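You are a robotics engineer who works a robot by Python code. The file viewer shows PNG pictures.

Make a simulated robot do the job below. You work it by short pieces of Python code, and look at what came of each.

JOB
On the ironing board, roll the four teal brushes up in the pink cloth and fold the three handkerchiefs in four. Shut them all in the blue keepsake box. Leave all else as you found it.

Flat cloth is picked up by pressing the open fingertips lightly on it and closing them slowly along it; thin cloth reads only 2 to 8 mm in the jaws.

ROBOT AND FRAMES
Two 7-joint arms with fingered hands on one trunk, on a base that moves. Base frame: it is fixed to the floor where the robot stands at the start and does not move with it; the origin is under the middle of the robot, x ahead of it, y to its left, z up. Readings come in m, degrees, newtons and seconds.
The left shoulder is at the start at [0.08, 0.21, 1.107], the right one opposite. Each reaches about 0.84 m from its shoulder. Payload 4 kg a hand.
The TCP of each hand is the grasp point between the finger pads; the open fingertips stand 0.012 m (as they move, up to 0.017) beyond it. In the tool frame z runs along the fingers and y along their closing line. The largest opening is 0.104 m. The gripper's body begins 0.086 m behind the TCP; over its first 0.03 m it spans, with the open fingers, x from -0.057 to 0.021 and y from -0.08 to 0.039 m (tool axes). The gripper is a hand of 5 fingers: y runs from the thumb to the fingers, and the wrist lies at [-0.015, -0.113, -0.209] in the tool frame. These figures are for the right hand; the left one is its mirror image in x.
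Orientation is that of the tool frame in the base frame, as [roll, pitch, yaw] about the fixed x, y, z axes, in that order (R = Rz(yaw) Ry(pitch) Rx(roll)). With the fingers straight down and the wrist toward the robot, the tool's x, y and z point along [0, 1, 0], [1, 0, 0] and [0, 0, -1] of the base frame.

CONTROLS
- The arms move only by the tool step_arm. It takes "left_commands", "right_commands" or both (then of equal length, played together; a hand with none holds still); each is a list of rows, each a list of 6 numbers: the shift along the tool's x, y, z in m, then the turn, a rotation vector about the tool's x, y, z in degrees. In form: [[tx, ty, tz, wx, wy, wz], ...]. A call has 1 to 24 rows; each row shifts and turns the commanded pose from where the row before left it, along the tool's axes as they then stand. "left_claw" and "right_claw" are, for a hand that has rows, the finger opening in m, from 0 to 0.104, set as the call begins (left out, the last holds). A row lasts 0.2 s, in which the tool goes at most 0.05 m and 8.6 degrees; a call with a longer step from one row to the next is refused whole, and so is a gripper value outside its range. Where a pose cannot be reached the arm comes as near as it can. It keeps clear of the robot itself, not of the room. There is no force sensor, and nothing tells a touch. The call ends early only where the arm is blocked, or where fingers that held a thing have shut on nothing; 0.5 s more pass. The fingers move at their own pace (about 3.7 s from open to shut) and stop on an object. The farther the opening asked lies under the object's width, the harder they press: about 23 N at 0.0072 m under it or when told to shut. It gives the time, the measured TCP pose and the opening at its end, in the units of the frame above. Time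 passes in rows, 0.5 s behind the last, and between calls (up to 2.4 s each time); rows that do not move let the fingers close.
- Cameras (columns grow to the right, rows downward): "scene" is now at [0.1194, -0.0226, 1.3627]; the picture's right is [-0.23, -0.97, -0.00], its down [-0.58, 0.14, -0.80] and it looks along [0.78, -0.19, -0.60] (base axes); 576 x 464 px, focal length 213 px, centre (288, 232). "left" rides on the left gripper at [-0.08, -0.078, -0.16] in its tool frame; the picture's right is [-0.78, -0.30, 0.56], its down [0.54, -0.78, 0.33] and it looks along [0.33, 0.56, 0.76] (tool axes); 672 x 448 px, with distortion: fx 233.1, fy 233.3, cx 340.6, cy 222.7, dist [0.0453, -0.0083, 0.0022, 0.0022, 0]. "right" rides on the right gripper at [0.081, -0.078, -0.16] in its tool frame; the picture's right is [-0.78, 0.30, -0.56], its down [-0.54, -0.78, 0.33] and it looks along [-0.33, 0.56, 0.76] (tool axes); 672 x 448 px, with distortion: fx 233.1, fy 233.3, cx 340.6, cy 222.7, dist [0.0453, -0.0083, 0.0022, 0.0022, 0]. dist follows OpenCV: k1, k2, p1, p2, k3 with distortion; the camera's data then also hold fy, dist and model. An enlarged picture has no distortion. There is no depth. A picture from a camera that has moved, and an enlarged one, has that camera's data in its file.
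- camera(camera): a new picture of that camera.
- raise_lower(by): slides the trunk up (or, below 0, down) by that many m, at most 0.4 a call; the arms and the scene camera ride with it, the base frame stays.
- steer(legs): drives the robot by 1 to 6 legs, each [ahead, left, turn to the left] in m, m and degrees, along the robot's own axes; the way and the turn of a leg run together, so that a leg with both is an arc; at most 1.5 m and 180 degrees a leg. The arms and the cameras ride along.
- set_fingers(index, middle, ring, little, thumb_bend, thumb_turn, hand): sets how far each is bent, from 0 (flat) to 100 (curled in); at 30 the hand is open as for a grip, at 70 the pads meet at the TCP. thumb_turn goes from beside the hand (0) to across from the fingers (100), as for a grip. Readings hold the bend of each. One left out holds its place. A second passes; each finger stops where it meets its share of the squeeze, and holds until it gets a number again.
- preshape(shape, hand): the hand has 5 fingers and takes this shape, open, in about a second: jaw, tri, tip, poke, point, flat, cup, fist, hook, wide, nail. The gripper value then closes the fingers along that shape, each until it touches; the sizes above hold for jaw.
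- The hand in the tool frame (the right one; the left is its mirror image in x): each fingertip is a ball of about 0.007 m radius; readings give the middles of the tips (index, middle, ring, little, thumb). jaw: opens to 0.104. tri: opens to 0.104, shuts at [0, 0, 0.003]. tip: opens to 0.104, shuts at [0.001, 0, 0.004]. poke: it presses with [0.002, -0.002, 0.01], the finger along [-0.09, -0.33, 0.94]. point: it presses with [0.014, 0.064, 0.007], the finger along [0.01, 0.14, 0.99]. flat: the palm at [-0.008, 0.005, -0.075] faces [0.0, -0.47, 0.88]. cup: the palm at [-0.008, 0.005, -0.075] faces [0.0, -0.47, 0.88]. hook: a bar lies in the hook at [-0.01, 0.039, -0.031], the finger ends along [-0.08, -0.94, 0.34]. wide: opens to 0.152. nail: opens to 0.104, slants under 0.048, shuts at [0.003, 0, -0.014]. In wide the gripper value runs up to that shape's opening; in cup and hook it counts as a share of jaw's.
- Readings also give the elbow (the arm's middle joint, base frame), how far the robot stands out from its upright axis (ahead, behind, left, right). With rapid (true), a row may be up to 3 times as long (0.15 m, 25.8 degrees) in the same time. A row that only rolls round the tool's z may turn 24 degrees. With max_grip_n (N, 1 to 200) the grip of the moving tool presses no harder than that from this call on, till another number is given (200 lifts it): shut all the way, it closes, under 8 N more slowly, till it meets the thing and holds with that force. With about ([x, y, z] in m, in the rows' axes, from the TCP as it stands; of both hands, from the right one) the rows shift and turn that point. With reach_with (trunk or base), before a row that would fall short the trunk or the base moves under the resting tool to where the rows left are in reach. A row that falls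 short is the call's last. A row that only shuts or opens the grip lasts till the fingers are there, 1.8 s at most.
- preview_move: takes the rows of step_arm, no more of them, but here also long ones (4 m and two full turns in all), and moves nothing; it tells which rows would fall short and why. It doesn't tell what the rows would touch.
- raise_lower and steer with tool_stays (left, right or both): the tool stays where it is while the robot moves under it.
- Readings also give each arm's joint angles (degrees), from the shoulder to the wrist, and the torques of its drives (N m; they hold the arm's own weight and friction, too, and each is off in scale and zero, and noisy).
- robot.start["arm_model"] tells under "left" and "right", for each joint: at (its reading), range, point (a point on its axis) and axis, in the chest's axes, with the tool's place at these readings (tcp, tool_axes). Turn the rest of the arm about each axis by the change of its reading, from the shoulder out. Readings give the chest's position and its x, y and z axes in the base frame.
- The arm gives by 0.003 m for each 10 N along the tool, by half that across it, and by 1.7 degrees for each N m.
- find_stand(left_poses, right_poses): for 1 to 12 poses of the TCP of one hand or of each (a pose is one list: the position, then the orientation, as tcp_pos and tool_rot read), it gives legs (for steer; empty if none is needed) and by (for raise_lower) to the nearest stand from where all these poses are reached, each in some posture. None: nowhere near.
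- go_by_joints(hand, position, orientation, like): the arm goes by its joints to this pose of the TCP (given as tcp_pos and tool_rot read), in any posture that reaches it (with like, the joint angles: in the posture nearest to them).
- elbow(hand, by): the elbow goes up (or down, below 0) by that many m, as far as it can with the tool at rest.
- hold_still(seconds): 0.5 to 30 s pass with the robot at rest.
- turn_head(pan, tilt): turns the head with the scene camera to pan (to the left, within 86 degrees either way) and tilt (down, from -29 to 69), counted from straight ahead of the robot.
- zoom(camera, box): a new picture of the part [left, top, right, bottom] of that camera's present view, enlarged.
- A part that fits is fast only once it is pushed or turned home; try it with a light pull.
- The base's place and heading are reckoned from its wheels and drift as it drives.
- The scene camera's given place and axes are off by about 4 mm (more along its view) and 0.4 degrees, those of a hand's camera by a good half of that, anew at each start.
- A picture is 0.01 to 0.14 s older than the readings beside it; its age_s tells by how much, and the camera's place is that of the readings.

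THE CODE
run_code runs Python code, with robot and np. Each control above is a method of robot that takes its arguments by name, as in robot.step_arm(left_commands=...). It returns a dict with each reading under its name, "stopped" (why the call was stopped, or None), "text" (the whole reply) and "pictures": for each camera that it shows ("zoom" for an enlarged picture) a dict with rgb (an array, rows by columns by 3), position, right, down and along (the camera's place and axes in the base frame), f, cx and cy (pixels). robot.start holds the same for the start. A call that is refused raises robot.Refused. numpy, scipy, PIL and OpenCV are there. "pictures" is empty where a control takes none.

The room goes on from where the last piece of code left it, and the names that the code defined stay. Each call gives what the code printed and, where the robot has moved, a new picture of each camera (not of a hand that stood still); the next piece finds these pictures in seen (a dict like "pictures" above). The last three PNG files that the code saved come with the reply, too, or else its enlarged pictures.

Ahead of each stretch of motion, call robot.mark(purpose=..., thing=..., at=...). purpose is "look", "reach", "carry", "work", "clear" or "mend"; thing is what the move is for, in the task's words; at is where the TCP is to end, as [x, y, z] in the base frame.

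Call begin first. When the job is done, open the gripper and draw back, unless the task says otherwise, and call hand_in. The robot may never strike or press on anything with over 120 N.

Request:
begin()

```text
The code runs in /workdir/runs/start0.
t: 0.0
left_tcp_pos: [0.564, 0.1795, 1.0653]
left_tool_rot: [-179.9, -0.1, 90.0]
left_width: 0.1038
left_shape: jaw
left_bend: [30.0, 30.0, 30.0, 30.0, 30.0, 97.0]
left_fingertips: [[-0.0059, 0.0579, 0.0028], [0.0109, 0.0588, 0.0041], [0.0289, 0.0594, 0.0002], [0.0426, 0.0574, -0.0188], [-0.0004, -0.0589, 0.0028]]
left_joint angles: [-40.1, 90.5, 53.7, 87.8, -62.3, -98.3, -37.0]
left_joint torques: [-0.83, 11.98, -4.72, 0.53, 0.7, 0.6, -0.01]
left_elbow: [0.299, 0.004, 1.098]
right_tcp_pos: [0.4725, -0.3575, 1.0908]
right_tool_rot: [-180.0, -0.2, 90.0]
right_width: 0.1038
right_shape: jaw
right_bend: [30.0, 30.0, 30.0, 30.0, 30.0, 97.0]
right_fingertips: [[0.0065, 0.0581, 0.0026], [-0.011, 0.0586, 0.0034], [-0.0277, 0.0588, 0.0003], [-0.0434, 0.0574, -0.0191], [0.0001, -0.0592, 0.0018]]
right_joint angles: [69.9, 91.5, -47.3, 95.5, 80.0, -98.3, 21.2]
right_joint torques: [-0.32, 12.54, 2.45, -1.07, -0.33, 0.97, 0.03]
right_elbow: [0.17, -0.497, 1.101]
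trunk travel left (down, up): [-0.482, 0.358]
robot x, y, heading: [-0.0014, -0.0031, 0.2]
stands out: [0.64, 0.27, 0.3, 0.56]
chest position: [0.0029, -0.0015, 1.1071]
chest axes: [[1.0, 0.0, -0.0026], [0.0, 1.0, 0.0014], [0.0026, -0.0014, 1.0]]
head pan, tilt: [-13.6, 36.4]
at 0 s; pictures: scene, right, left
```

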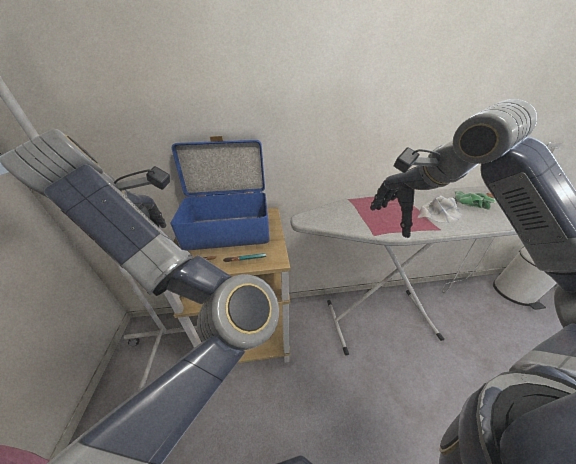

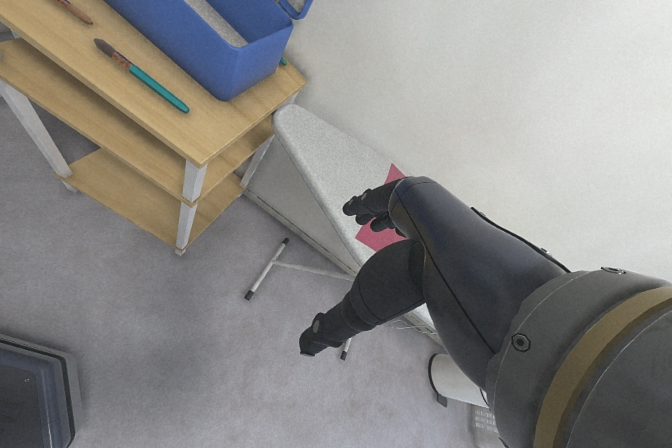

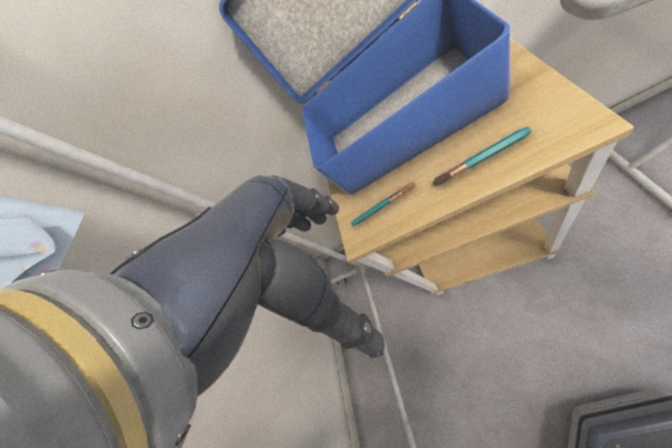

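```python
import numpy as np, cv2
from PIL import Image
print(robot.start.keys())
print(robot.start["arm_model"])
def save(p,name,scale=1):
    im=Image.fromarray(np.asarray(p['rgb']).astype(np.uint8))
    if scale!=1: im=im.resize((int(im.width*scale),int(im.height*scale)),Image.LANCZOS)
    im.save(name)
z1=robot.zoom(camera='scene',box=[150,120,310,280])['pictures']['zoom']
z2=robot.zoom(camera='scene',box=[330,150,530,280])['pictures']['zoom']
z3=robot.zoom(camera='right',box=[180,0,340,130])['pictures']['zoom']
for z in (z1,z2,z3): print({k:(v if k!='rgb' else v.shape) for k,v in z.items()})
save(z1,'a.png');save(z2,'b.png');save(z3,'c.png')
```

```text
dict_keys(['stopped', 'text', 't', 'left_tcp_pos', 'left_tool_rot', 'left_width', 'left_shape', 'left_bend', 'left_fingertips', 'left_joint angles', 'left_joint torques', 'left_elbow', 'right_tcp_pos', 'right_tool_rot', 'right_width', 'right_shape', 'right_bend', 'right_fingertips', 'right_joint angles', 'right_joint torques', 'right_elbow', 'trunk travel left (down, up)', 'robot x, y, heading', 'stands out', 'chest position', 'chest axes', 'head pan, tilt', 'pictures', 'arm_model'])
{'left': {'at': [-40.15, 90.49, 53.73, 87.84, -62.3, -98.26, -36.96], 'range': [[-107.0, 107.0], [-66.0, 124.0], [-147.0, 147.0], [2.0, 147.0], [-164.0, 164.0], [-115.0, 115.0], [-172.0, 172.0]], 'point': [[0.0769, 0.2116, 0.07], [0.0771, 0.2115, 0.0], [0.1459, 0.1535, 0.001], [0.2961, 0.0057, -0.0084], [0.3333, 0.0763, 0.0487], [0.4441, 0.1978, 0.1694], [0.4864, 0.1977, 0.1137]], 'axis': [[-0.0026, 0.0014, 1.0], [-0.6447, -0.7644, -0.0006], [-0.7644, 0.6447, -0.0115], [-0.3888, -0.4466, 0.8058], [-0.5429, -0.5956, -0.592], [0.4783, -0.7988, 0.365], [-0.6052, 0.0014, 0.7961]], 'slides': [False, False, False, False, False, False, False],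 'tcp': [0.5584, 0.1824, -0.0393], 'tool_axes': [[0.0004, 1.0, -0.0014], [1.0, -0.0004, 0.0042], [0.0042, -0.0014, -1.0]]}, 'right': {'at': [69.86, 91.49, -47.25, 95.48, 79.96, -98.33, 21.24], 'range': [[-107.0, 107.0], [-66.0, 124.0], [-147.0, 147.0], [2.0, 147.0], [-164.0, 164.0], [-115.0, 115.0], [-172.0, 172.0]], 'point': [[0.0769, -0.2084, 0.0706], [0.0771, -0.2085, 0.0006], [0.1081, -0.2929, 0.0031], [0.1667, -0.4954, -0.0045], [0.2205, -0.4428, 0.0583], [0.3522, -0.3696, 0.1959], [0.3946, -0.3695, 0.1402]], 'axis': [[0.0026, -0.0014, -1.0], [-0.9388, -0.3444, -0.002], [0.3442, -0.9385, 0.0283], [-0.6458, -0.2147, 0.7327], [0.6456, 0.3589, 0.6741], [0.2889, -0.9319, 0.2194], [0.6059, 0.0005, -0.7955]], 'slides': [False, False, False, False, False, False, False], 'tcp': [0.4667, -0.3545, -0.0128], 'tool_axes': [[-0.0008, 1.0, 0.0001], [1.0, 0.0008, 0.0052], [0.0052, 0.0001, -1.0]]}}
{'position': array([ 0.1194, -0.0226,  1.3627]), 'right': array([-2.348e-01, -9.720e-01, -7.000e-04]), 'down': array([-0.5792,  0.1405, -0.803 ]), 'along': array([ 0.7806, -0.1881, -0.596 ]), 'f': 618.1, 'cx': 456.2, 'cy': 324.8, 'age_s': 0.045, 'rgb': (464, 576, 3)}
{'position': array([ 0.1194, -0.0226,  1.3627]), 'right': array([-2.348e-01, -9.720e-01, -7.000e-04]), 'down': array([-0.5792,  0.1405, -0.803 ]), 'along': array([ 0.7806, -0.1881, -0.596 ]), 'f': 613.8, 'cx': -121.0, 'cy': 281.0, 'age_s': 0.045, 'rgb': (464, 576, 3)}
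{'position': array([ 0.3947, -0.2771,  1.2504]), 'right': array([ 0.2974, -0.7765,  0.5555]), 'down': array([-0.7751, -0.536 , -0.3344]), 'along': array([ 0.5574, -0.3312, -0.7613]), 'f': 831.6, 'cx': 618.5, 'cy': 773.0, 'age_s': 0.04, 'rgb': (448, 672, 3)}
at 0 s; pictures: a.png, b.png, c.png
```

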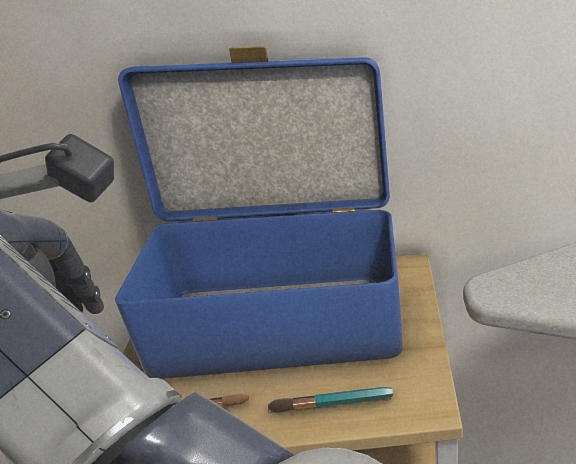

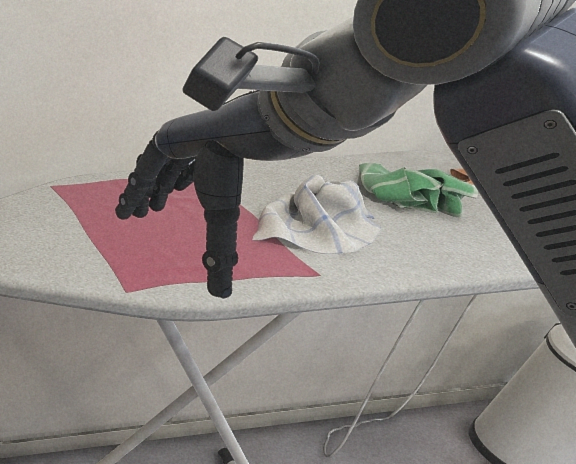

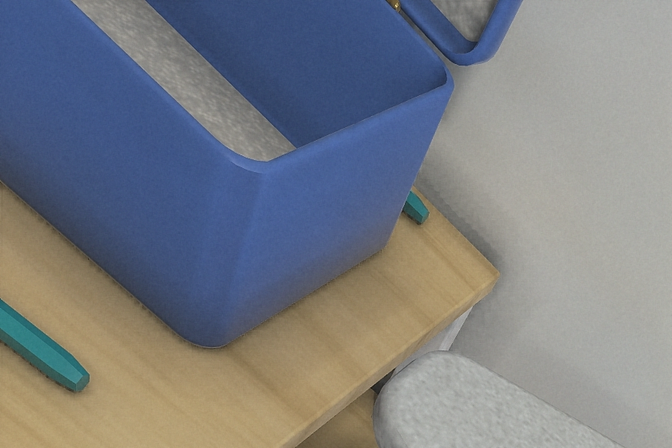

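```python
robot.mark(purpose='look',thing='ironing board and handkerchiefs',at=[0.4725,-0.3575,1.0908])
r=robot.turn_head(pan=-55,tilt=32)
print(r['text'])
p=robot.camera(camera='scene')['pictures']['scene']
save(p,'a.png',2)
```

```text
t: 1.5
left_tcp_pos: [0.5639, 0.1799, 1.0655]
left_tool_rot: [-179.9, -0.1, 90.0]
left_width: 0.1038
left_shape: jaw
left_bend: [30.0, 30.0, 30.0, 30.0, 30.0, 97.0]
left_fingertips: [[-0.0059, 0.0579, 0.0028], [0.0109, 0.0588, 0.0041], [0.0289, 0.0594, 0.0002], [0.0426, 0.0574, -0.0188], [-0.0004, -0.0589, 0.0028]]
left_joint angles: [-40.1, 90.5, 53.7, 87.8, -62.3, -98.3, -37.0]
left_joint torques: [-0.87, 11.95, -4.63, 0.57, 0.63, 0.61, 0.01]
left_elbow: [0.299, 0.004, 1.098]
right_tcp_pos: [0.4725, -0.3576, 1.0909]
right_tool_rot: [-179.9, -0.2, 90.1]
right_width: 0.1038
right_shape: jaw
right_bend: [30.0, 30.0, 30.0, 30.0, 30.0, 97.0]
right_fingertips: [[0.0065, 0.0581, 0.0026], [-0.011, 0.0586, 0.0034], [-0.0277, 0.0588, 0.0003], [-0.0434, 0.0574, -0.0191], [0.0001, -0.0592, 0.0018]]
right_joint angles: [69.8, 91.5, -47.2, 95.4, 80.0, -98.4, 21.2]
right_joint torques: [-0.43, 12.71, 2.39, -1.12, -0.33, 0.94, 0.0]
right_elbow: [0.17, -0.497, 1.102]
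trunk travel left (down, up): [-0.482, 0.358]
robot x, y, heading: [-0.0014, -0.0031, 0.2]
stands out: [0.64, 0.27, 0.3, 0.56]
chest position: [0.0029, -0.0016, 1.1071]
chest axes: [[1.0, 0.0, -0.0026], [0.0, 1.0, 0.0014], [0.0026, -0.0014, 1.0]]
head pan, tilt: [-55.0, 32.0]
at 1 s; pictures: scene, a.png
```

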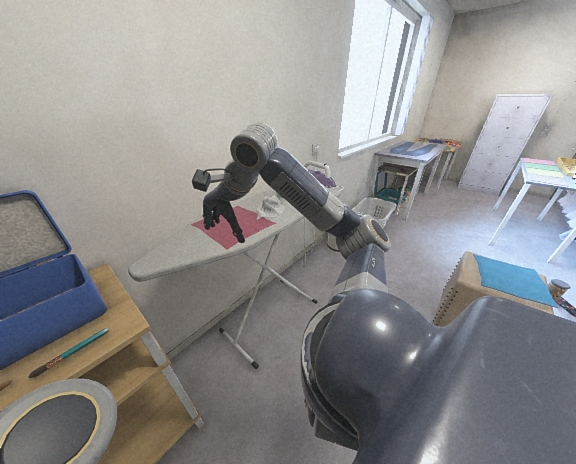

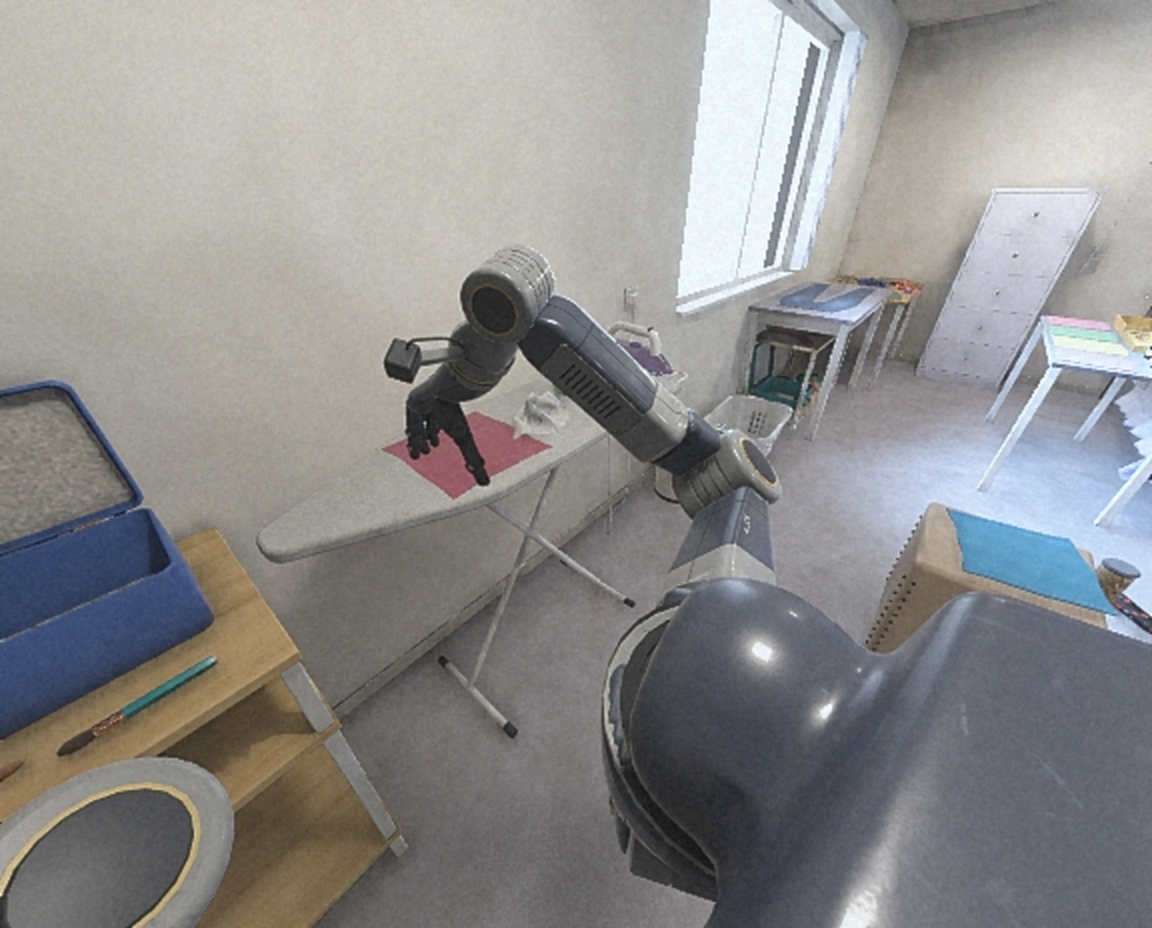

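```python
from scipy.spatial.transform import Rotation as Rot
def ray(p,u,v):
    f=p['f']; fy=p.get('fy',f)
    if p.get('dist') is not None and np.any(np.asarray(p['dist'])!=0):
        K=np.array([[f,0,p['cx']],[0,fy,p['cy']],[0,0,1.]])
        x,y=cv2.undistortPoints(np.array([[[u,v]]],float),K,np.array(p['dist'],float)).ravel()
    else:
        x,y=(u-p['cx'])/f,(v-p['cy'])/fy
    d=np.array(p['right'])*x+np.array(p['down'])*y+np.array(p['along'])
    return np.array(p['position'],float),d/np.linalg.norm(d)
def onz(p,u,v,z):
    o,d=ray(p,u,v); return o+d*(z-o[2])/d[2]
def tri(*obs):
    A=np.zeros((3,3));b=np.zeros(3);rs=[]
    for p,u,v in obs:
        o,d=ray(p,u,v);M=np.eye(3)-np.outer(d,d);A+=M;b+=M@o;rs.append((o,M))
    X=np.linalg.solve(A,b)
    return X.round(4),[round(float(np.linalg.norm(M@(X-o))),4) for o,M in rs]
def proj(p,X):
    X=np.atleast_2d(np.array(X,float))-np.array(p['position'])
    c=np.stack([X@np.array(p['right']),X@np.array(p['down']),X@np.array(p['along'])],1)
    x=c[:,0]/c[:,2];y=c[:,1]/c[:,2]
    if p.get('dist') is not None:
        k1,k2,p1,p2,k3=p['dist'];r2=x*x+y*y;k=1+k1*r2+k2*r2**2+k3*r2**3
        x,y=x*k+2*p1*x*y+p2*(r2+2*x*x),y*k+p1*(r2+2*y*y)+2*p2*x*y
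    uv=np.stack([x*p['f']+p['cx'],y*p.get('fy',p['f'])+p['cy']],1)
    uv[c[:,2]<=0.01]=-1e4
    return uv
def ortho(p,z,x0,x1,y0,y1,res=0.001,grid=0.05,name=None):
    # top view: up=+x, left=+y
    xs=np.arange(x1,x0,-res);ys=np.arange(y1,y0,-res)
    Y,X=np.meshgrid(ys,xs)
    P=np.stack([X.ravel(),Y.ravel(),np.full(X.size,z)],1)
    uv=proj(p,P).astype(np.float32)
    im=cv2.remap(np.asarray(p['rgb']).astype(np.uint8),uv[:,0].reshape(X.shape),uv[:,1].reshape(X.shape),cv2.INTER_CUBIC)
    im=np.ascontiguousarray(im)
    if grid:
        ov=im.copy()
        for x in np.arange(np.ceil(x0/grid)*grid,x1,grid):
            r=int(round((x1-x)/res));cv2.line(ov,(0,r),(im.shape[1],r),(255,255,0),1)
        for y in np.arange(np.ceil(y0/grid)*grid,y1,grid):
            c=int(round((y1-y)/res));cv2.line(ov,(c,0),(c,im.shape[0]),(255,255,0),1)
        im=cv2.addWeighted(ov,0.3,im,0.7,0)
        for x in np.arange(np.ceil(x0/grid)*grid,x1,grid):
            r=int(round((x1-x)/res));cv2.putText(im,'%.2f'%x,(2,r-2),cv2.FONT_HERSHEY_SIMPLEX,0.4,(255,255,0),1)
        for y in np.arange(np.ceil(y0/grid)*grid,y1,grid):
            c=int(round((y1-y)/res));cv2.putText(im,'%.2f'%y,(c+2,12),cv2.FONT_HERSHEY_SIMPLEX,0.4,(255,255,0),1)
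    if name: Image.fromarray(im).save(name)
    return im
S0=robot.start['pictures']; S1=p
print(S0['right'].keys())
# cart corners
print('cart FR',tri((S0['scene'],290.5,267),(S0['right'],200,164),(S0['left'],633,127),(S1,150,328)))
print('cart FR z',tri((z1,463,431),(S0['right'],200,164),(S0['left'],633,127)))
print('cart BR',tri((z1,429,256),(z3,500,273)))
print('brush end',tri((z1,393,393),(z3,85,381),(S0['left'],530,130)))
print('box FR top',tri((z1,395,282),(z3,255,168)))
print('box BR top',tri((z1,391,211),(z3,450,72)))
print('cloth far-left',tri((z2,50,186),(S0['right'],392,163)))
print('cloth near-left',tri((z2,127,292),(S0['right'],355,237)))
print('pouf',onz(S1,465,252,0.45),onz(S1,435,325,0.0),onz(S1,435,325,0.2))
print('feet',onz(S0['scene'],346,353,0.02),onz(S0['scene'],330,302,0.02),onz(S0['scene'],442,338,0.02),onz(S0['scene'],408,292,0.02))
print('wall',onz(S0['scene'],300,297,0.0),onz(S0['scene'],490,277,0.0))
zl=robot.zoom(camera='left',box=[300,20,600,260])['pictures']['zoom'];save(zl,'a.png')
zs=robot.zoom(camera='scene',box=[230,130,370,240])['pictures']['zoom'];save(zs,'b.png')
zr=robot.zoom(camera='right',box=[0,0,320,260])['pictures']['zoom'];save(zr,'c.png')
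```

```text
dict_keys(['position', 'right', 'down', 'along', 'f', 'cx', 'cy', 'fy', 'dist', 'model', 'age_s', 'rgb'])
cart FR (array([ 0.6513, -0.1594,  0.7937]), [0.0016, 0.0031, 0.0072, 0.0101])
cart FR z (array([ 0.6513, -0.1598,  0.7961]), [0.0061, 0.0022, 0.0055])
cart BR (array([ 1.0944, -0.205 ,  0.7898]), [0.0039, 0.0039])
brush end (array([ 0.7281, -0.0849,  0.8074]), [0.0059, 0.0035, 0.0035])
box FR top (array([ 0.8206, -0.1059,  0.9185]), [0.0041, 0.0041])
box BR top (array([ 1.0025, -0.1301,  0.9332]), [0.004, 0.004])
cloth far-left (array([ 0.9738, -0.5338,  0.8604]), [0.0013, 0.0013])
cloth near-left (array([ 0.6601, -0.4848,  0.8743]), [0.0006, 0.0006])
pouf [-0.25060169 -1.77669169  0.45      ] [-0.23835909 -1.44356129  0.        ] [-0.19105198 -1.2438736   0.2       ]
feet [ 0.61431929 -0.49844785  0.02      ] [ 0.96892543 -0.54337177  0.02      ] [ 0.55461092 -1.12897713  0.02      ] [ 0.91165134 -1.15863403  0.02      ]
wall [ 1.07657914 -0.34664424  0.        ] [ 0.89430614 -1.94296522  0.        ]
at 1 s; pictures: a.png, b.png, c.png
```

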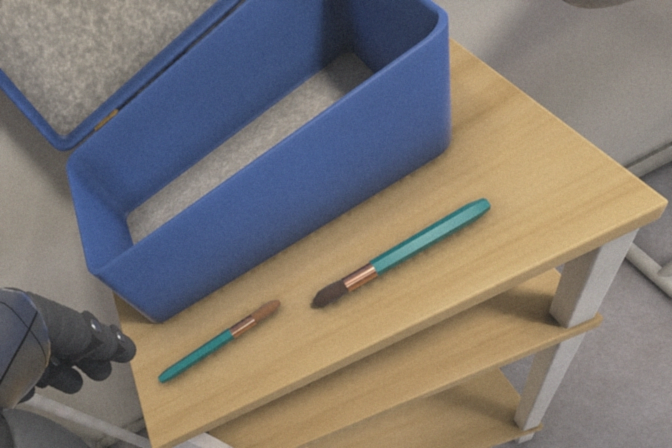

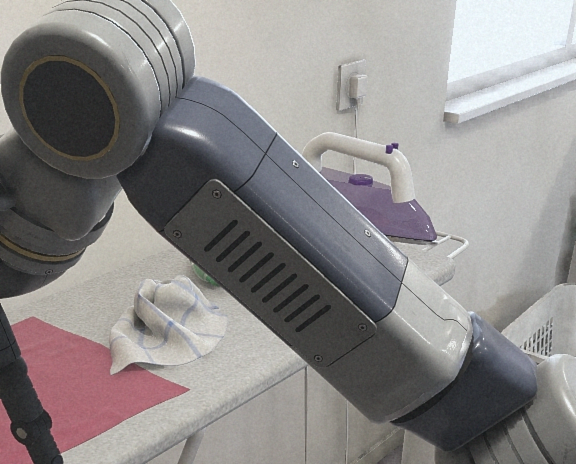

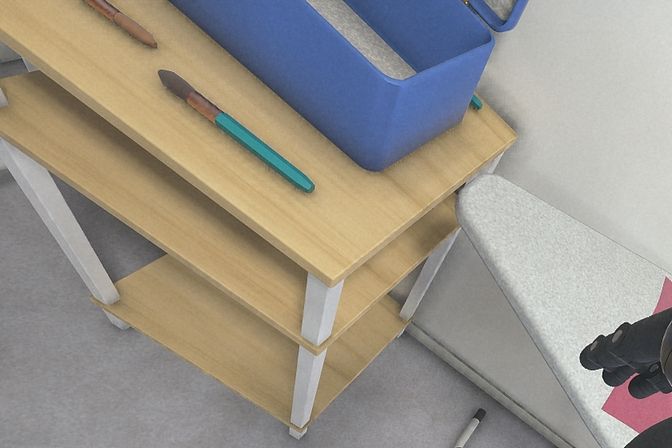

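```python
a=ortho(zl,0.803,0.6,1.15,-0.25,0.4,name='a.png')
b=ortho(z2,0.867,0.5,1.1,-1.5,-0.3,res=0.0012,name='b.png')
c=ortho(zr,0.803,0.6,1.15,-0.45,0.4,name='c.png')
```

```text
at 1 s; pictures: a.png, b.png, c.png
```

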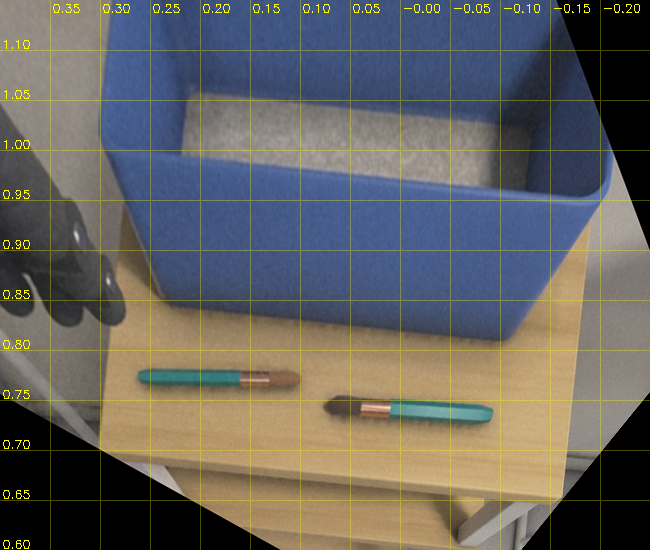

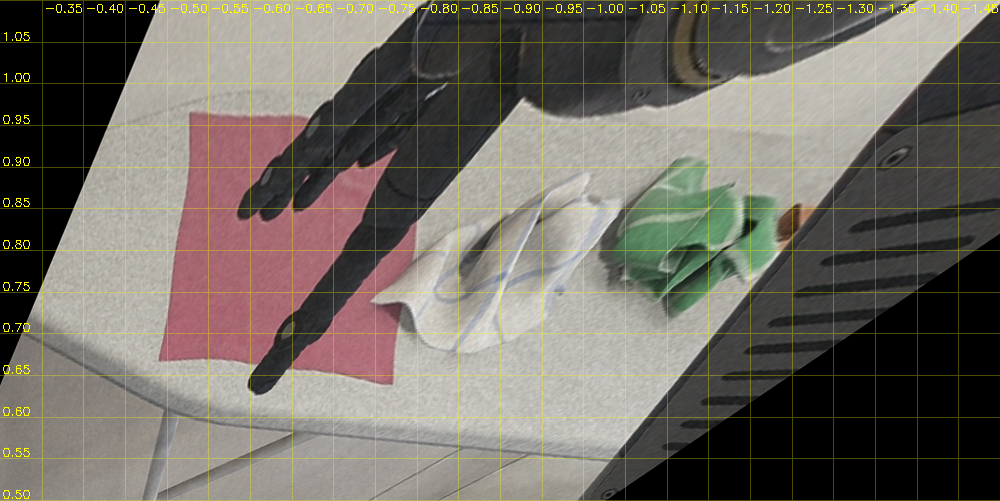

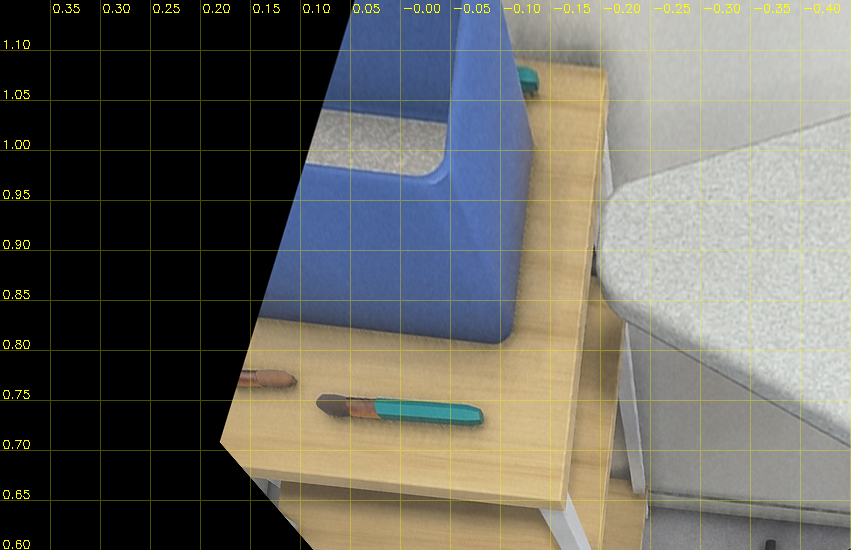

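```python
import time
AM=robot.start['arm_model']
def fk_chest(h,q):
    m=AM[h];R=np.eye(3);t=np.zeros(3);pts=[];axs=[]
    for i in range(7):
        a=np.array(m['axis'][i]);a=a/np.linalg.norm(a);p0=np.array(m['point'][i])
        pts.append(R@p0+t);axs.append(R@a)
        Ri=Rot.from_rotvec(a*np.radians(q[i]-m['at'][i])).as_matrix()
        t=t+R@(p0-Ri@p0);R=R@Ri
    return R@np.array(m['tcp'])+t,R@np.array(m['tool_axes']).T,np.array(pts),np.array(axs)
for h in ('left','right'):
    for q in ([0,0,0,0,0,0,0],[0,0,0,90,0,0,0],[0,90,0,0,0,0,0]):
        P,R,pts,axs=fk_chest(h,q);print(h,q,P.round(3),'\n',R.round(2).T.tolist(),'\n',pts.round(3).tolist(),'\n',axs.round(2).tolist())
zl2=robot.zoom(camera='left',box=[340,140,640,320])['pictures']['zoom'];save(zl2,'a.png')
zl3=robot.zoom(camera='left',box=[240,60,400,220])['pictures']['zoom'];save(zl3,'b.png')
zs2=robot.zoom(camera='scene',box=[0,250,220,464])['pictures']['zoom'];save(zs2,'c.png')
```

```text
left [0, 0, 0, 0, 0, 0, 0] [ 0.044  0.195 -0.835] 
 [[-0.0, 1.0, -0.0], [0.8, -0.0, -0.6], [-0.6, -0.0, -0.8]] 
 [[0.077, 0.212, 0.07], [0.077, 0.212, -0.0], [0.077, 0.211, -0.09], [0.058, 0.211, -0.3], [0.078, 0.211, -0.396], [0.079, 0.211, -0.6], [0.079, 0.211, -0.67]] 
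 [[-0.0, 0.0, 1.0], [0.0, -1.0, 0.0], [-0.0, 0.0, 1.0], [0.0, -1.0, 0.0], [-0.0, 0.0, 1.0], [0.0, -1.0, 0.0], [-0.0, 0.0, 1.0]]
left [0, 0, 0, 90, 0, 0, 0] [ 0.593  0.196 -0.314] 
 [[-0.0, 1.0, -0.0], [0.6, 0.0, 0.8], [0.8, -0.0, -0.6]] 
 [[0.077, 0.212, 0.07], [0.077, 0.212, -0.0], [0.077, 0.211, -0.09], [0.058, 0.211, -0.3], [0.154, 0.211, -0.28], [0.358, 0.211, -0.279], [0.428, 0.211, -0.279]] 
 [[-0.0, 0.0, 1.0], [0.0, -1.0, 0.0], [-0.0, 0.0, 1.0], [0.0, -1.0, 0.0], [-1.0, -0.0, -0.0], [0.0, -1.0, 0.0], [-1.0, -0.0, -0.0]]
left [0, 90, 0, 0, 0, 0, 0] [ 0.913  0.196 -0.033] 
 [[-0.0, 1.0, -0.0], [0.6, 0.0, 0.8], [0.8, -0.0, -0.6]] 
 [[0.077, 0.212, 0.07], [0.077, 0.212, -0.0], [0.167, 0.212, 0.0], [0.377, 0.211, -0.019], [0.473, 0.212, 0.001], [0.677, 0.212, 0.002], [0.747, 0.212, 0.002]] 
 [[-0.0, 0.0, 1.0], [0.0, -1.0, 0.0], [-1.0, -0.0, -0.0], [0.0, -1.0, 0.0], [-1.0, -0.0, -0.0], [0.0, -1.0, 0.0], [-1.0, -0.0, -0.0]]
right [0, 0, 0, 0, 0, 0, 0] [ 0.044 -0.195 -0.835] 
 [[-0.0, 1.0, -0.0], [0.8, -0.0, -0.6], [-0.6, -0.0, -0.8]] 
 [[0.077, -0.208, 0.071], [0.077, -0.208, 0.001], [0.077, -0.209, -0.089], [0.058, -0.209, -0.299], [0.078, -0.209, -0.395], [0.079, -0.209, -0.599], [0.079, -0.209, -0.669]] 
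 [[0.0, -0.0, -1.0], [0.0, -1.0, 0.0], [0.0, -0.0, -1.0], [0.0, -1.0, 0.0], [0.0, -0.0, -1.0], [0.0, -1.0, 0.0], [0.0, -0.0, -1.0]]
right [0, 0, 0, 90, 0, 0, 0] [ 0.593 -0.194 -0.313] 
 [[-0.0, 1.0, -0.0], [0.6, 0.0, 0.8], [0.8, -0.0, -0.6]] 
 [[0.077, -0.208, 0.071], [0.077, -0.208, 0.001], [0.077, -0.209, -0.089], [0.058, -0.209, -0.299], [0.154, -0.209, -0.279], [0.358, -0.209, -0.279], [0.428, -0.209, -0.278]] 
 [[0.0, -0.0, -1.0], [0.0, -1.0, 0.0], [0.0, -0.0, -1.0], [0.0, -1.0, 0.0], [1.0, 0.0, 0.0], [0.0, -1.0, 0.0], [1.0, 0.0, 0.0]]
right [0, 90, 0, 0, 0, 0, 0] [ 0.913 -0.194 -0.032] 
 [[-0.0, 1.0, -0.0], [0.6, 0.0, 0.8], [0.8, -0.0, -0.6]] 
 [[0.077, -0.208, 0.071], [0.077, -0.208, 0.001], [0.167, -0.208, 0.001], [0.377, -0.209, -0.019], [0.473, -0.208, 0.002], [0.677, -0.208, 0.002], [0.747, -0.208, 0.002]] 
 [[0.0, -0.0, -1.0], [0.0, -1.0, 0.0], [1.0, 0.0, 0.0], [0.0, -1.0, 0.0], [1.0, 0.0, 0.0], [0.0, -1.0, 0.0], [1.0, -0.0, 0.0]]
at 1 s; pictures: a.png, b.png, c.png
```

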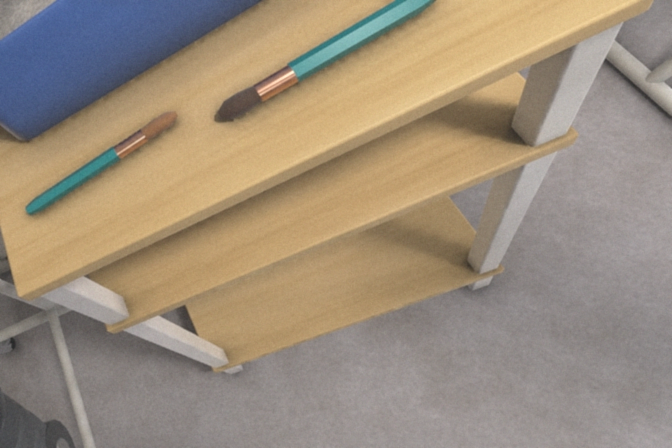

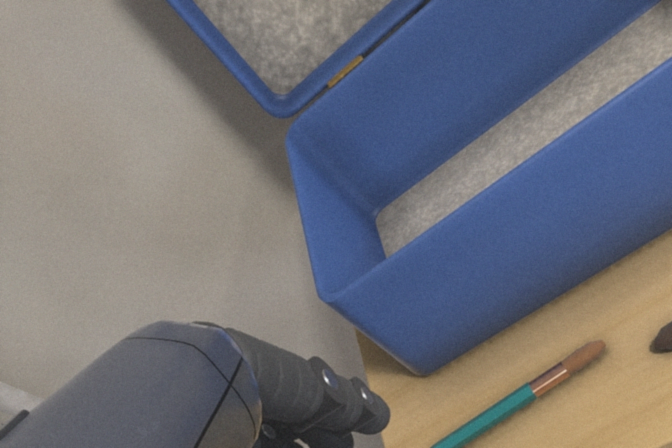

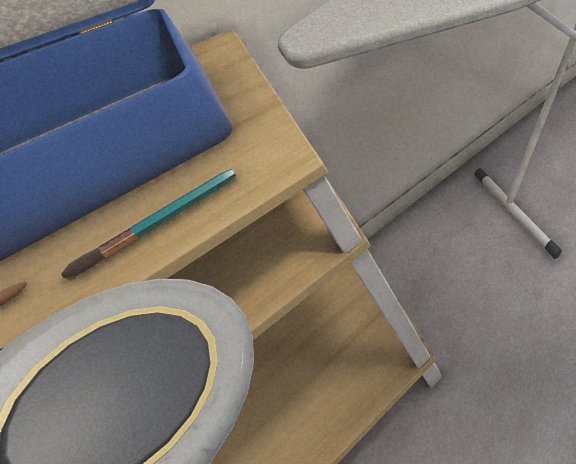

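```python
from scipy.interpolate import PchipInterpolator
from scipy.optimize import least_squares
np.set_printoptions(precision=4,suppress=True,linewidth=160)
TH=-5.6
RW=Rot.from_euler('z',TH,degrees=True).as_matrix()   # W -> base
def toW(p): return RW.T@np.array(p,float)
def toB(p): return RW@np.array(p,float)
def picW(p):
    q=dict(p)
    for k in ('position','right','down','along'): q[k]=toW(p[k])
    return q
R0=np.array([[0,1,0],[1,0,0],[0,0,-1.]]).T
def ori(yaw=0,pitch=0,roll=0):
    return Rot.from_euler('z',yaw,degrees=True).as_matrix()@Rot.from_euler('y',-pitch,degrees=True).as_matrix()@Rot.from_euler('x',roll,degrees=True).as_matrix()@R0
def unori(R):
    a=Rot.from_matrix(R@R0.T).as_euler('ZYX',degrees=True);return np.array([a[0],-a[1],a[2]]).round(1)
ST={};CMD={}
def meas(h): return toW(ST[h+'_tcp_pos']),RW.T@Rot.from_euler('xyz',ST[h+'_tool_rot'],degrees=True).as_matrix()
def upd(r,sync=()):
    for k,v in r.items():
        if k not in('pictures','text'): ST[k]=v
    for h in sync: CMD[h]=meas(h)
    if r.get('stopped'): print('STOPPED:',r['stopped'])
    return r
upd(r,('left','right'))
def baseW():
    x,y,hd=ST['robot x, y, heading'];p=toW([x,y,0]);return np.array([p[0],p[1],hd-TH])
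def show(hs=('left','right')):
    for h in hs:
        P,R=meas(h);print(h,P,unori(R),'err mm',((P-CMD[h][0])*1000).round(1),'w',ST[h+'_width'],'q',ST[h+'_joint angles'])
    print('t',ST['t'],'base',baseW(),'chest z',ST['chest position'][2])
def tips(h):
    P,R=meas(h);return P+np.array(ST[h+'_fingertips'])@R.T
def mark(purpose,thing,at): robot.mark(purpose=purpose,thing=thing,at=[round(float(x),4) for x in toB(at)])
def cam(c): return picW(robot.camera(camera=c)['pictures'][c])
def zoom(c,box): return picW(robot.zoom(camera=c,box=[int(round(b)) for b in box])['pictures']['zoom'])
def zoomat(c,X,half,p=None):
    p=p or cam(c);X=np.array(X,float)
    pts=np.array([X+np.array([a,b,0]) for a in(-half[0],half[0]) for b in(-half[1],half[1])])
    uv=proj(p,pts);H,W=p['rgb'].shape[:2]
    return zoom(c,[max(0,uv[:,0].min()),max(0,uv[:,1].min()),min(W,uv[:,0].max()),min(H,uv[:,1].max())])
def rows_from(poses,start):
    P,R=start;out=[]
    for P2,R2 in poses:
        out.append([float(x) for x in np.r_[R.T@(P2-P),np.degrees(Rot.from_matrix(R.T@R2).as_rotvec())]]);P,R=P2,R2
    return out
def plan(wps,v=0.04,w=7.0,ease=True):
    hs=list(wps);n=len(wps[hs[0]])
    vs=np.broadcast_to(v,(n,));seq={}
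    for h in hs:
        L=[CMD[h]]
        for wp in wps[h]:
            if isinstance(wp,tuple): L.append((np.array(wp[0],float),wp[1]))
            else: L.append((np.array(wp,float),L[-1][1]))
        seq[h]=L
    d=[max(max(np.linalg.norm(seq[h][i+1][0]-seq[h][i][0])/vs[i],np.degrees(Rot.from_matrix(seq[h][i][1].T@seq[h][i+1][1]).magnitude())/w,0.3) for h in hs) for i in range(n)]
    s=np.r_[0,np.cumsum(d)];T=s[-1]
    N=int(np.ceil(T+(1.5 if ease else 0)))
    while True:
        wt=np.ones(N)
        if ease and N>=4: wt[0]=wt[-1]=0.4;wt[1]=wt[-2]=0.85
        ss=np.cumsum(wt)/wt.sum()*T;out={};ok=True
        for h in hs:
            Ps=np.array([a for a,b in seq[h]]);Rm=seq[h][len(seq[h])//2][1]
            rv=np.array([Rot.from_matrix(Rm.T@b).as_rotvec() for a,b in seq[h]])
            fp=PchipInterpolator(s,Ps);fr=PchipInterpolator(s,rv)
            out[h]=[(fp(x),Rm@Rot.from_rotvec(fr(x)).as_matrix()) for x in ss]
            rw=np.array(rows_from(out[h],CMD[h]))
            if np.linalg.norm(rw[:,:3],axis=1).max()>0.0495 or np.linalg.norm(rw[:,3:],axis=1).max()>8.5: ok=False
        if ok: return out
        N+=1
def play(poses,claw=None,hold=0,pre=0,**kw):
    hs=list(poses);poses={h:[CMD[h]]*pre+list(poses[h])+[(list(poses[h]) or [CMD[h]])[-1]]*hold for h in hs}
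    N=len(poses[hs[0]]);k=int(np.ceil(N/24));sz=int(np.ceil(N/k))
    for i in range(0,N,sz):
        a=dict(kw)
        for h in hs:
            a[h+'_commands']=rows_from(poses[h][i:i+sz],CMD[h])
            if claw and h in claw and i==0: a[h+'_claw']=float(claw[h])
        r=robot.step_arm(**a)
        for h in hs: CMD[h]=poses[h][i:i+sz][-1]
        upd(r)
        if r.get('stopped'):
            print(r['text'][:600])
            for h in hs: CMD[h]=meas(h)
            return r
    return r
def go(left=None,right=None,v=0.04,w=7.0,claw=None,hold=0,pre=0,ease=True,**kw):
    wps={h:x for h,x in(('left',left),('right',right)) if x is not None}
    return play(plan(wps,v,w,ease),claw,hold,pre,**kw)
def prev(left=None,right=None,v=0.04,w=7.0):
    wps={h:x for h,x in(('left',left),('right',right)) if x is not None}
    ps=plan(wps,v,w);a={}
    for h in ps:
        L=ps[h];k=int(np.ceil(len(L)/24));L=L[::-1][::k][::-1];a[h+'_commands']=rows_from(L,CMD[h])
    r=robot.preview_move(**a);print(len(ps[h]),'rows;',r['text'][:700]);return r
def chestW(base=None,z=None):
    if base is None:
        return toW(ST['chest position']),RW.T@np.array(ST['chest axes']).T
    return np.array([base[0]+0.004,base[1],z]),Rot.from_euler('z',base[2],degrees=True).as_matrix()
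def fk(h,q,ch=None):
    c,Rc=ch or chestW();P,R,pts,axs=fk_chest(h,q);return c+Rc@P,Rc@R,c+pts@Rc.T
def ik(h,P,R,q0,ch=None,wq=0.0004):
    rg=np.array(AM[h]['range']);q0=np.array(q0,float)
    def f(q):
        p,r_,_=fk(h,q,ch);return np.r_[(p-P)*10,Rot.from_matrix(R.T@r_).as_rotvec()*3,(q-q0)*wq]
    s=least_squares(f,np.clip(q0,rg[:,0]+3,rg[:,1]-3),bounds=(rg[:,0]+2,rg[:,1]-2))
    p,r_,pts=fk(h,s.x,ch);return s.x.round(1),round(float(np.linalg.norm(p-P)),4),pts[3].round(3)
def drive(u,v,hd=0,**kw):
    b=baseW();d=Rot.from_euler('z',-b[2],degrees=True).apply([u-b[0],v-b[1],0]);a=np.radians(hd-b[2])
    if abs(a)>1e-4:
        A=np.array([[np.sin(a),-(1-np.cos(a))],[1-np.cos(a),np.sin(a)]])/a;d=np.linalg.solve(A,d[:2])
    r=robot.steer(legs=[[float(d[0]),float(d[1]),float(hd-b[2])]],**kw);return upd(r,('left','right'))
def gbj(h,P,R,like=None):
    a=dict(hand=h,position=[float(x) for x in toB(P)],orientation=[float(x) for x in Rot.from_matrix(RW@R).as_euler('xyz',degrees=True)])
    if like is not None:a['like']=[float(x) for x in like]
    r=robot.go_by_joints(**a);upd(r);CMD[h]=(np.array(P,float),R) if not r.get('stopped') else meas(h);return r
show()
ch=chestW((0.2,0.15,0),1.28)
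for h,P in (('left',[0.75,0.27,0.92]),('right',[0.74,0.0,0.92])):
    for q0 in ([10,40,-20,70,0,-60,0],[30,50,-40,70,40,-70,0]):
        print(h,ik(h,np.array(P),ori(),q0,ch))
W0={k:picW(v) for k,v in S0.items()}
for z in (0.2,0.3,0.35): print('base corner',onz(S0['right'],72,355,z),onz(S0['left'],575,402,z))
print('pole',tri((W0['scene'],0,85),(W0['left'],0,125)))
a=ortho(picW(zl),0.807,0.62,0.9,-0.15,0.42,res=0.0006,name='a.png')
a=ortho(picW(zr),0.807,0.62,0.9,-0.15,0.42,res=0.0006,name='b.png')
```

```text
left [0.5437 0.2341 1.0655] [ 5.6 -0.1  0.1] err mm [0. 0. 0.] w 0.1038 q [-40.1, 90.5, 53.7, 87.8, -62.3, -98.3, -37.0]
right [ 0.5051 -0.3098  1.0909] [ 5.7 -0.1  0.2] err mm [0. 0. 0.] w 0.1038 q [69.8, 91.5, -47.2, 95.4, 80.0, -98.4, 21.2]
t 1.5 base [-0.0011 -0.0032  5.8   ] chest z 1.1071
left (array([  4. ,  23.2, -21.1,  90.6,  -2.8, -77.1,  17.9]), 0.0, array([0.382, 0.375, 0.997]))
left (array([ 23.9,  29.5, -49.8,  90.6,   5.5, -76.8,  29. ]), 0.0, array([0.4  , 0.43 , 1.013]))
right (array([  8.4,  20.3, -19.6,  94. ,  -0.6, -77. ,  12.3]), 0.0, array([ 0.366, -0.078,  0.993]))
right (array([ 29.6,  26. , -48.6,  94. ,   6.4, -76.5,  22.6]), 0.0, array([ 0.378, -0.131,  1.006]))
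base corner [ 0.2675 -0.1168  0.2   ] [0.2933 0.0893 0.2   ]
base corner [ 0.2796 -0.132   0.3   ] [0.3121 0.0902 0.3   ]
base corner [ 0.2857 -0.1397  0.35  ] [0.3216 0.0907 0.35  ]
pole (array([1.059 , 0.7949, 1.3172]), [0.0215, 0.0215])
at 1 s; pictures: a.png, b.png
```

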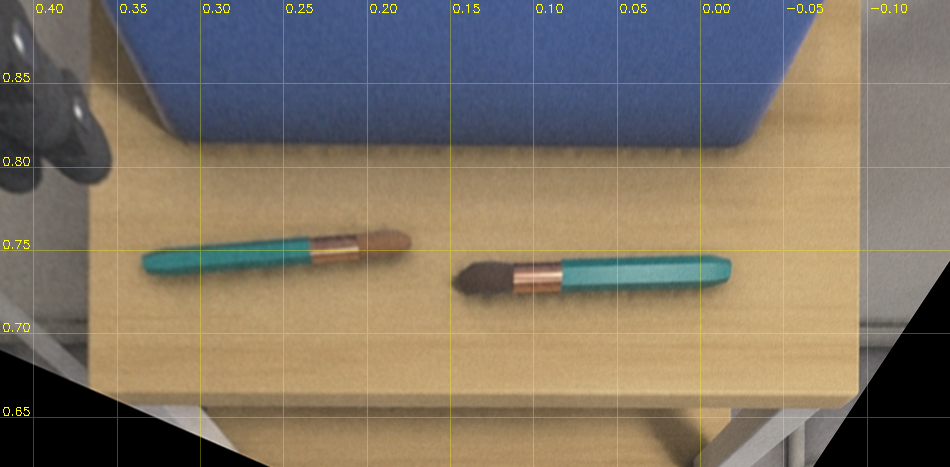

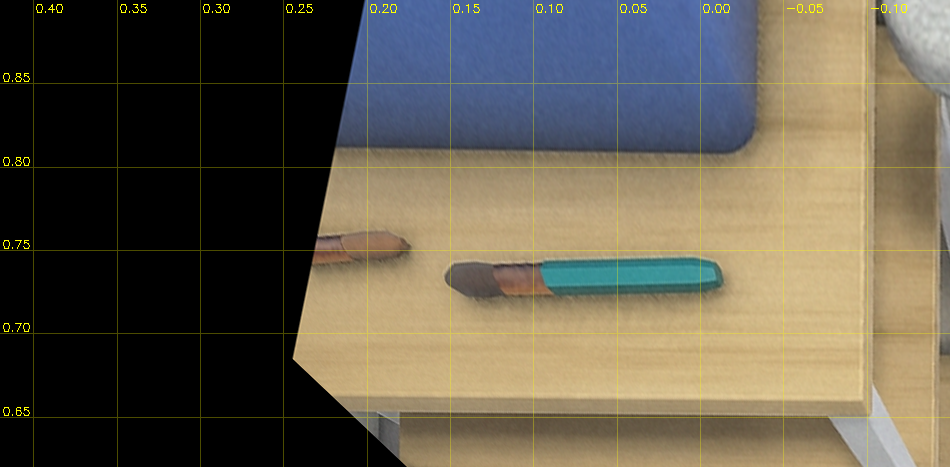

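```python
mark('reach','teal brushes',[0.72,0.29,1.05])
upd(robot.raise_lower(by=0.18,tool_stays='both'),('left','right'));show()
b=baseW();Rb=Rot.from_euler('z',b[2],degrees=True).as_matrix()
P=np.array([b[0],b[1],0])+Rb@np.array([0.51,0.17,1.04]);R=Rb@ori()
q,e,el=ik('left',P,R,[20,40,-40,80,5,-75,25]);print(q,e,el)
qa=np.array(ST['left_joint angles'])
for t in np.linspace(0,1,7): 
    p_,r_,pts=fk('left',qa+(q-qa)*t);print(p_,unori(r_),pts[3])
```

```text
left [0.5436 0.2341 1.0648] [ 5.6 -0.1  0.1] err mm [0. 0. 0.] w 0.1038 q [-47.3, 67.4, 71.3, 96.8, -44.4, -81.4, -39.5]
right [ 0.505  -0.3094  1.0898] [ 5.6 -0.1  0.2] err mm [0. 0. 0.] w 0.1038 q [78.8, 65.8, -67.6, 108.1, 59.7, -82.0, 17.9]
t 4.7 base [-0.0011 -0.0032  5.8   ] chest z 1.2875
[ 26.1  34.7 -38.9 108.5  12.3 -99.   20.7] 0.0 [0.187 0.31  1.032]
[0.5411 0.2347 1.066 ] [ 5.6 -0.   0. ] [0.2516 0.0199 1.1665]
[0.5676 0.2904 1.1418] [13.1 12.   0.9] [0.277  0.0753 1.136 ]
[0.5761 0.3113 1.1926] [15.3 20.3  2. ] [0.2862 0.1344 1.1084]
[0.5757 0.3045 1.2051] [13.5 23.2  3.6] [0.2792 0.1918 1.0842]
[0.566  0.2819 1.1765] [10.2 20.4  4.6] [0.2579 0.2426 1.0635]
[0.5395 0.2523 1.1155] [ 7.5 12.2  3.5] [0.2258 0.2829 1.0463]
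[0.4895 0.2176 1.0401] [5.8 0.  0. ] [0.1871 0.3103 1.0321]
at 5 s; pictures: scene
```

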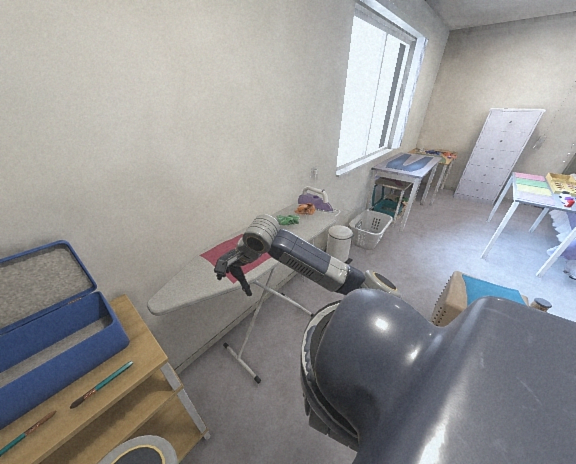

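```python
zz=zoom('scene',[260,175,350,245]);save(zz,'b.png')
gbj('left',P,R,q)
drive(0.21,0.15,0)
upd(robot.turn_head(pan=0,tilt=50));show()
s=cam('scene');z=zoomat('scene',[0.88,0.14,0.85],(0.25,0.28),s);save(z,'a.png')
```

```text
left [0.7226 0.3161 1.0402] [-0.6 -0.1 -0.2] err mm [-0.3 -0.3  0. ] w 0.1038 q [26.1, 34.5, -38.4, 109.1, 12.5, -99.4, 20.3]
right [ 0.6819 -0.2092  1.0908] [-0.5 -0.1  0.2] err mm [-0.4 -0.2  0.1] w 0.1038 q [78.7, 66.0, -67.5, 108.0, 59.9, -82.1, 17.9]
t 13.1 base [ 0.2135  0.1487 -0.4   ] chest z 1.2871
at 13 s; pictures: scene, right, left, b.png, a.png
```

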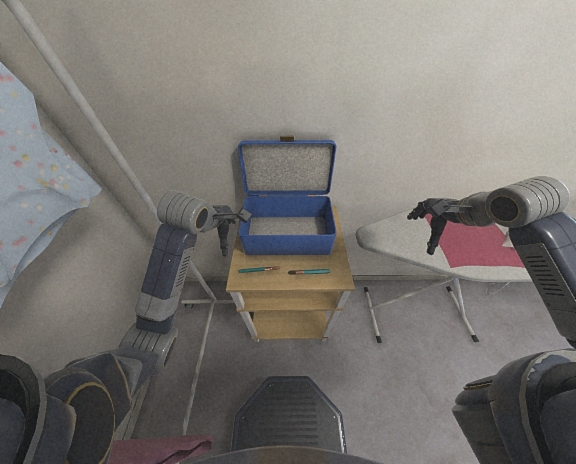

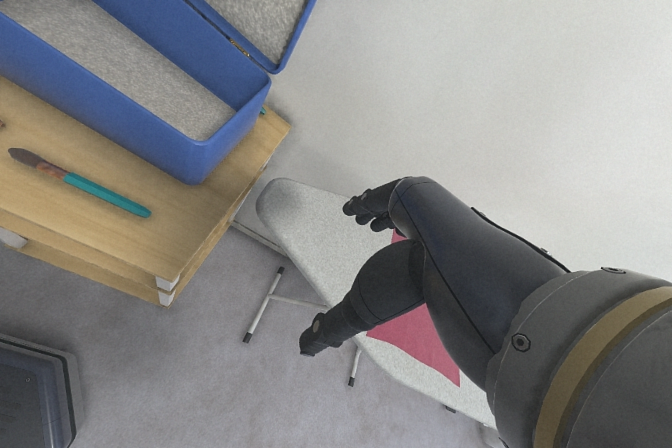

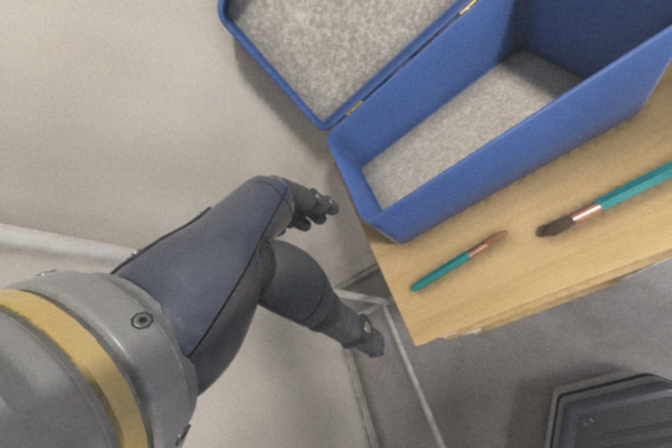

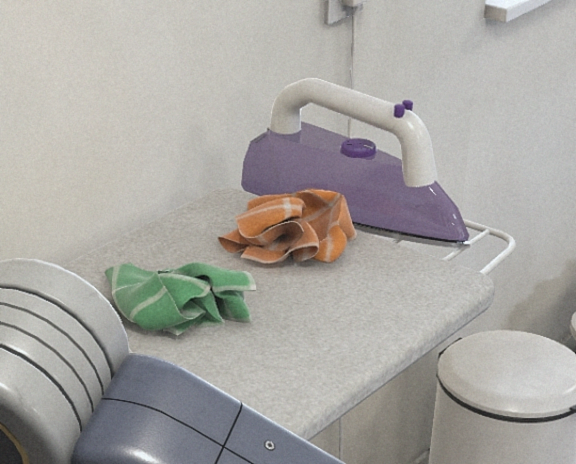

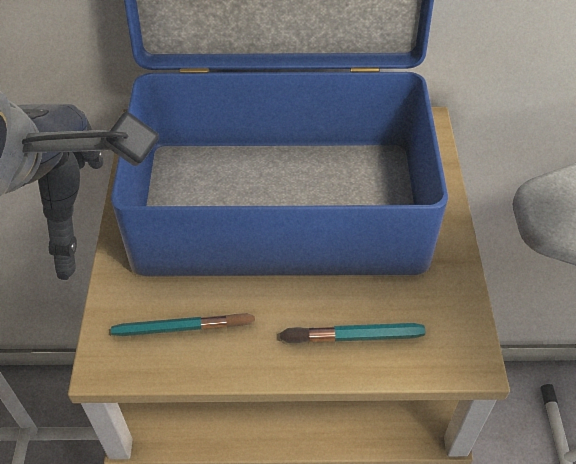

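```python
s_c=s
mark('look','clearance from the clothes rack',meas('left')[0])
upd(robot.turn_head(pan=60,tilt=45))
s2=cam('scene');save(s2,'a.png',2)
print(tri((s_c,212,437),(W0['scene'],42,458)))
print(onz(s_c,212,302,0.08),onz(s_c,185,435,0.08))
```

```text
(array([0.2542, 0.3301, 0.8958]), [0.0329, 0.0329])
[0.9064 0.6718 0.08  ] [0.2374 0.6582 0.08  ]
at 15 s; pictures: scene, a.png
```

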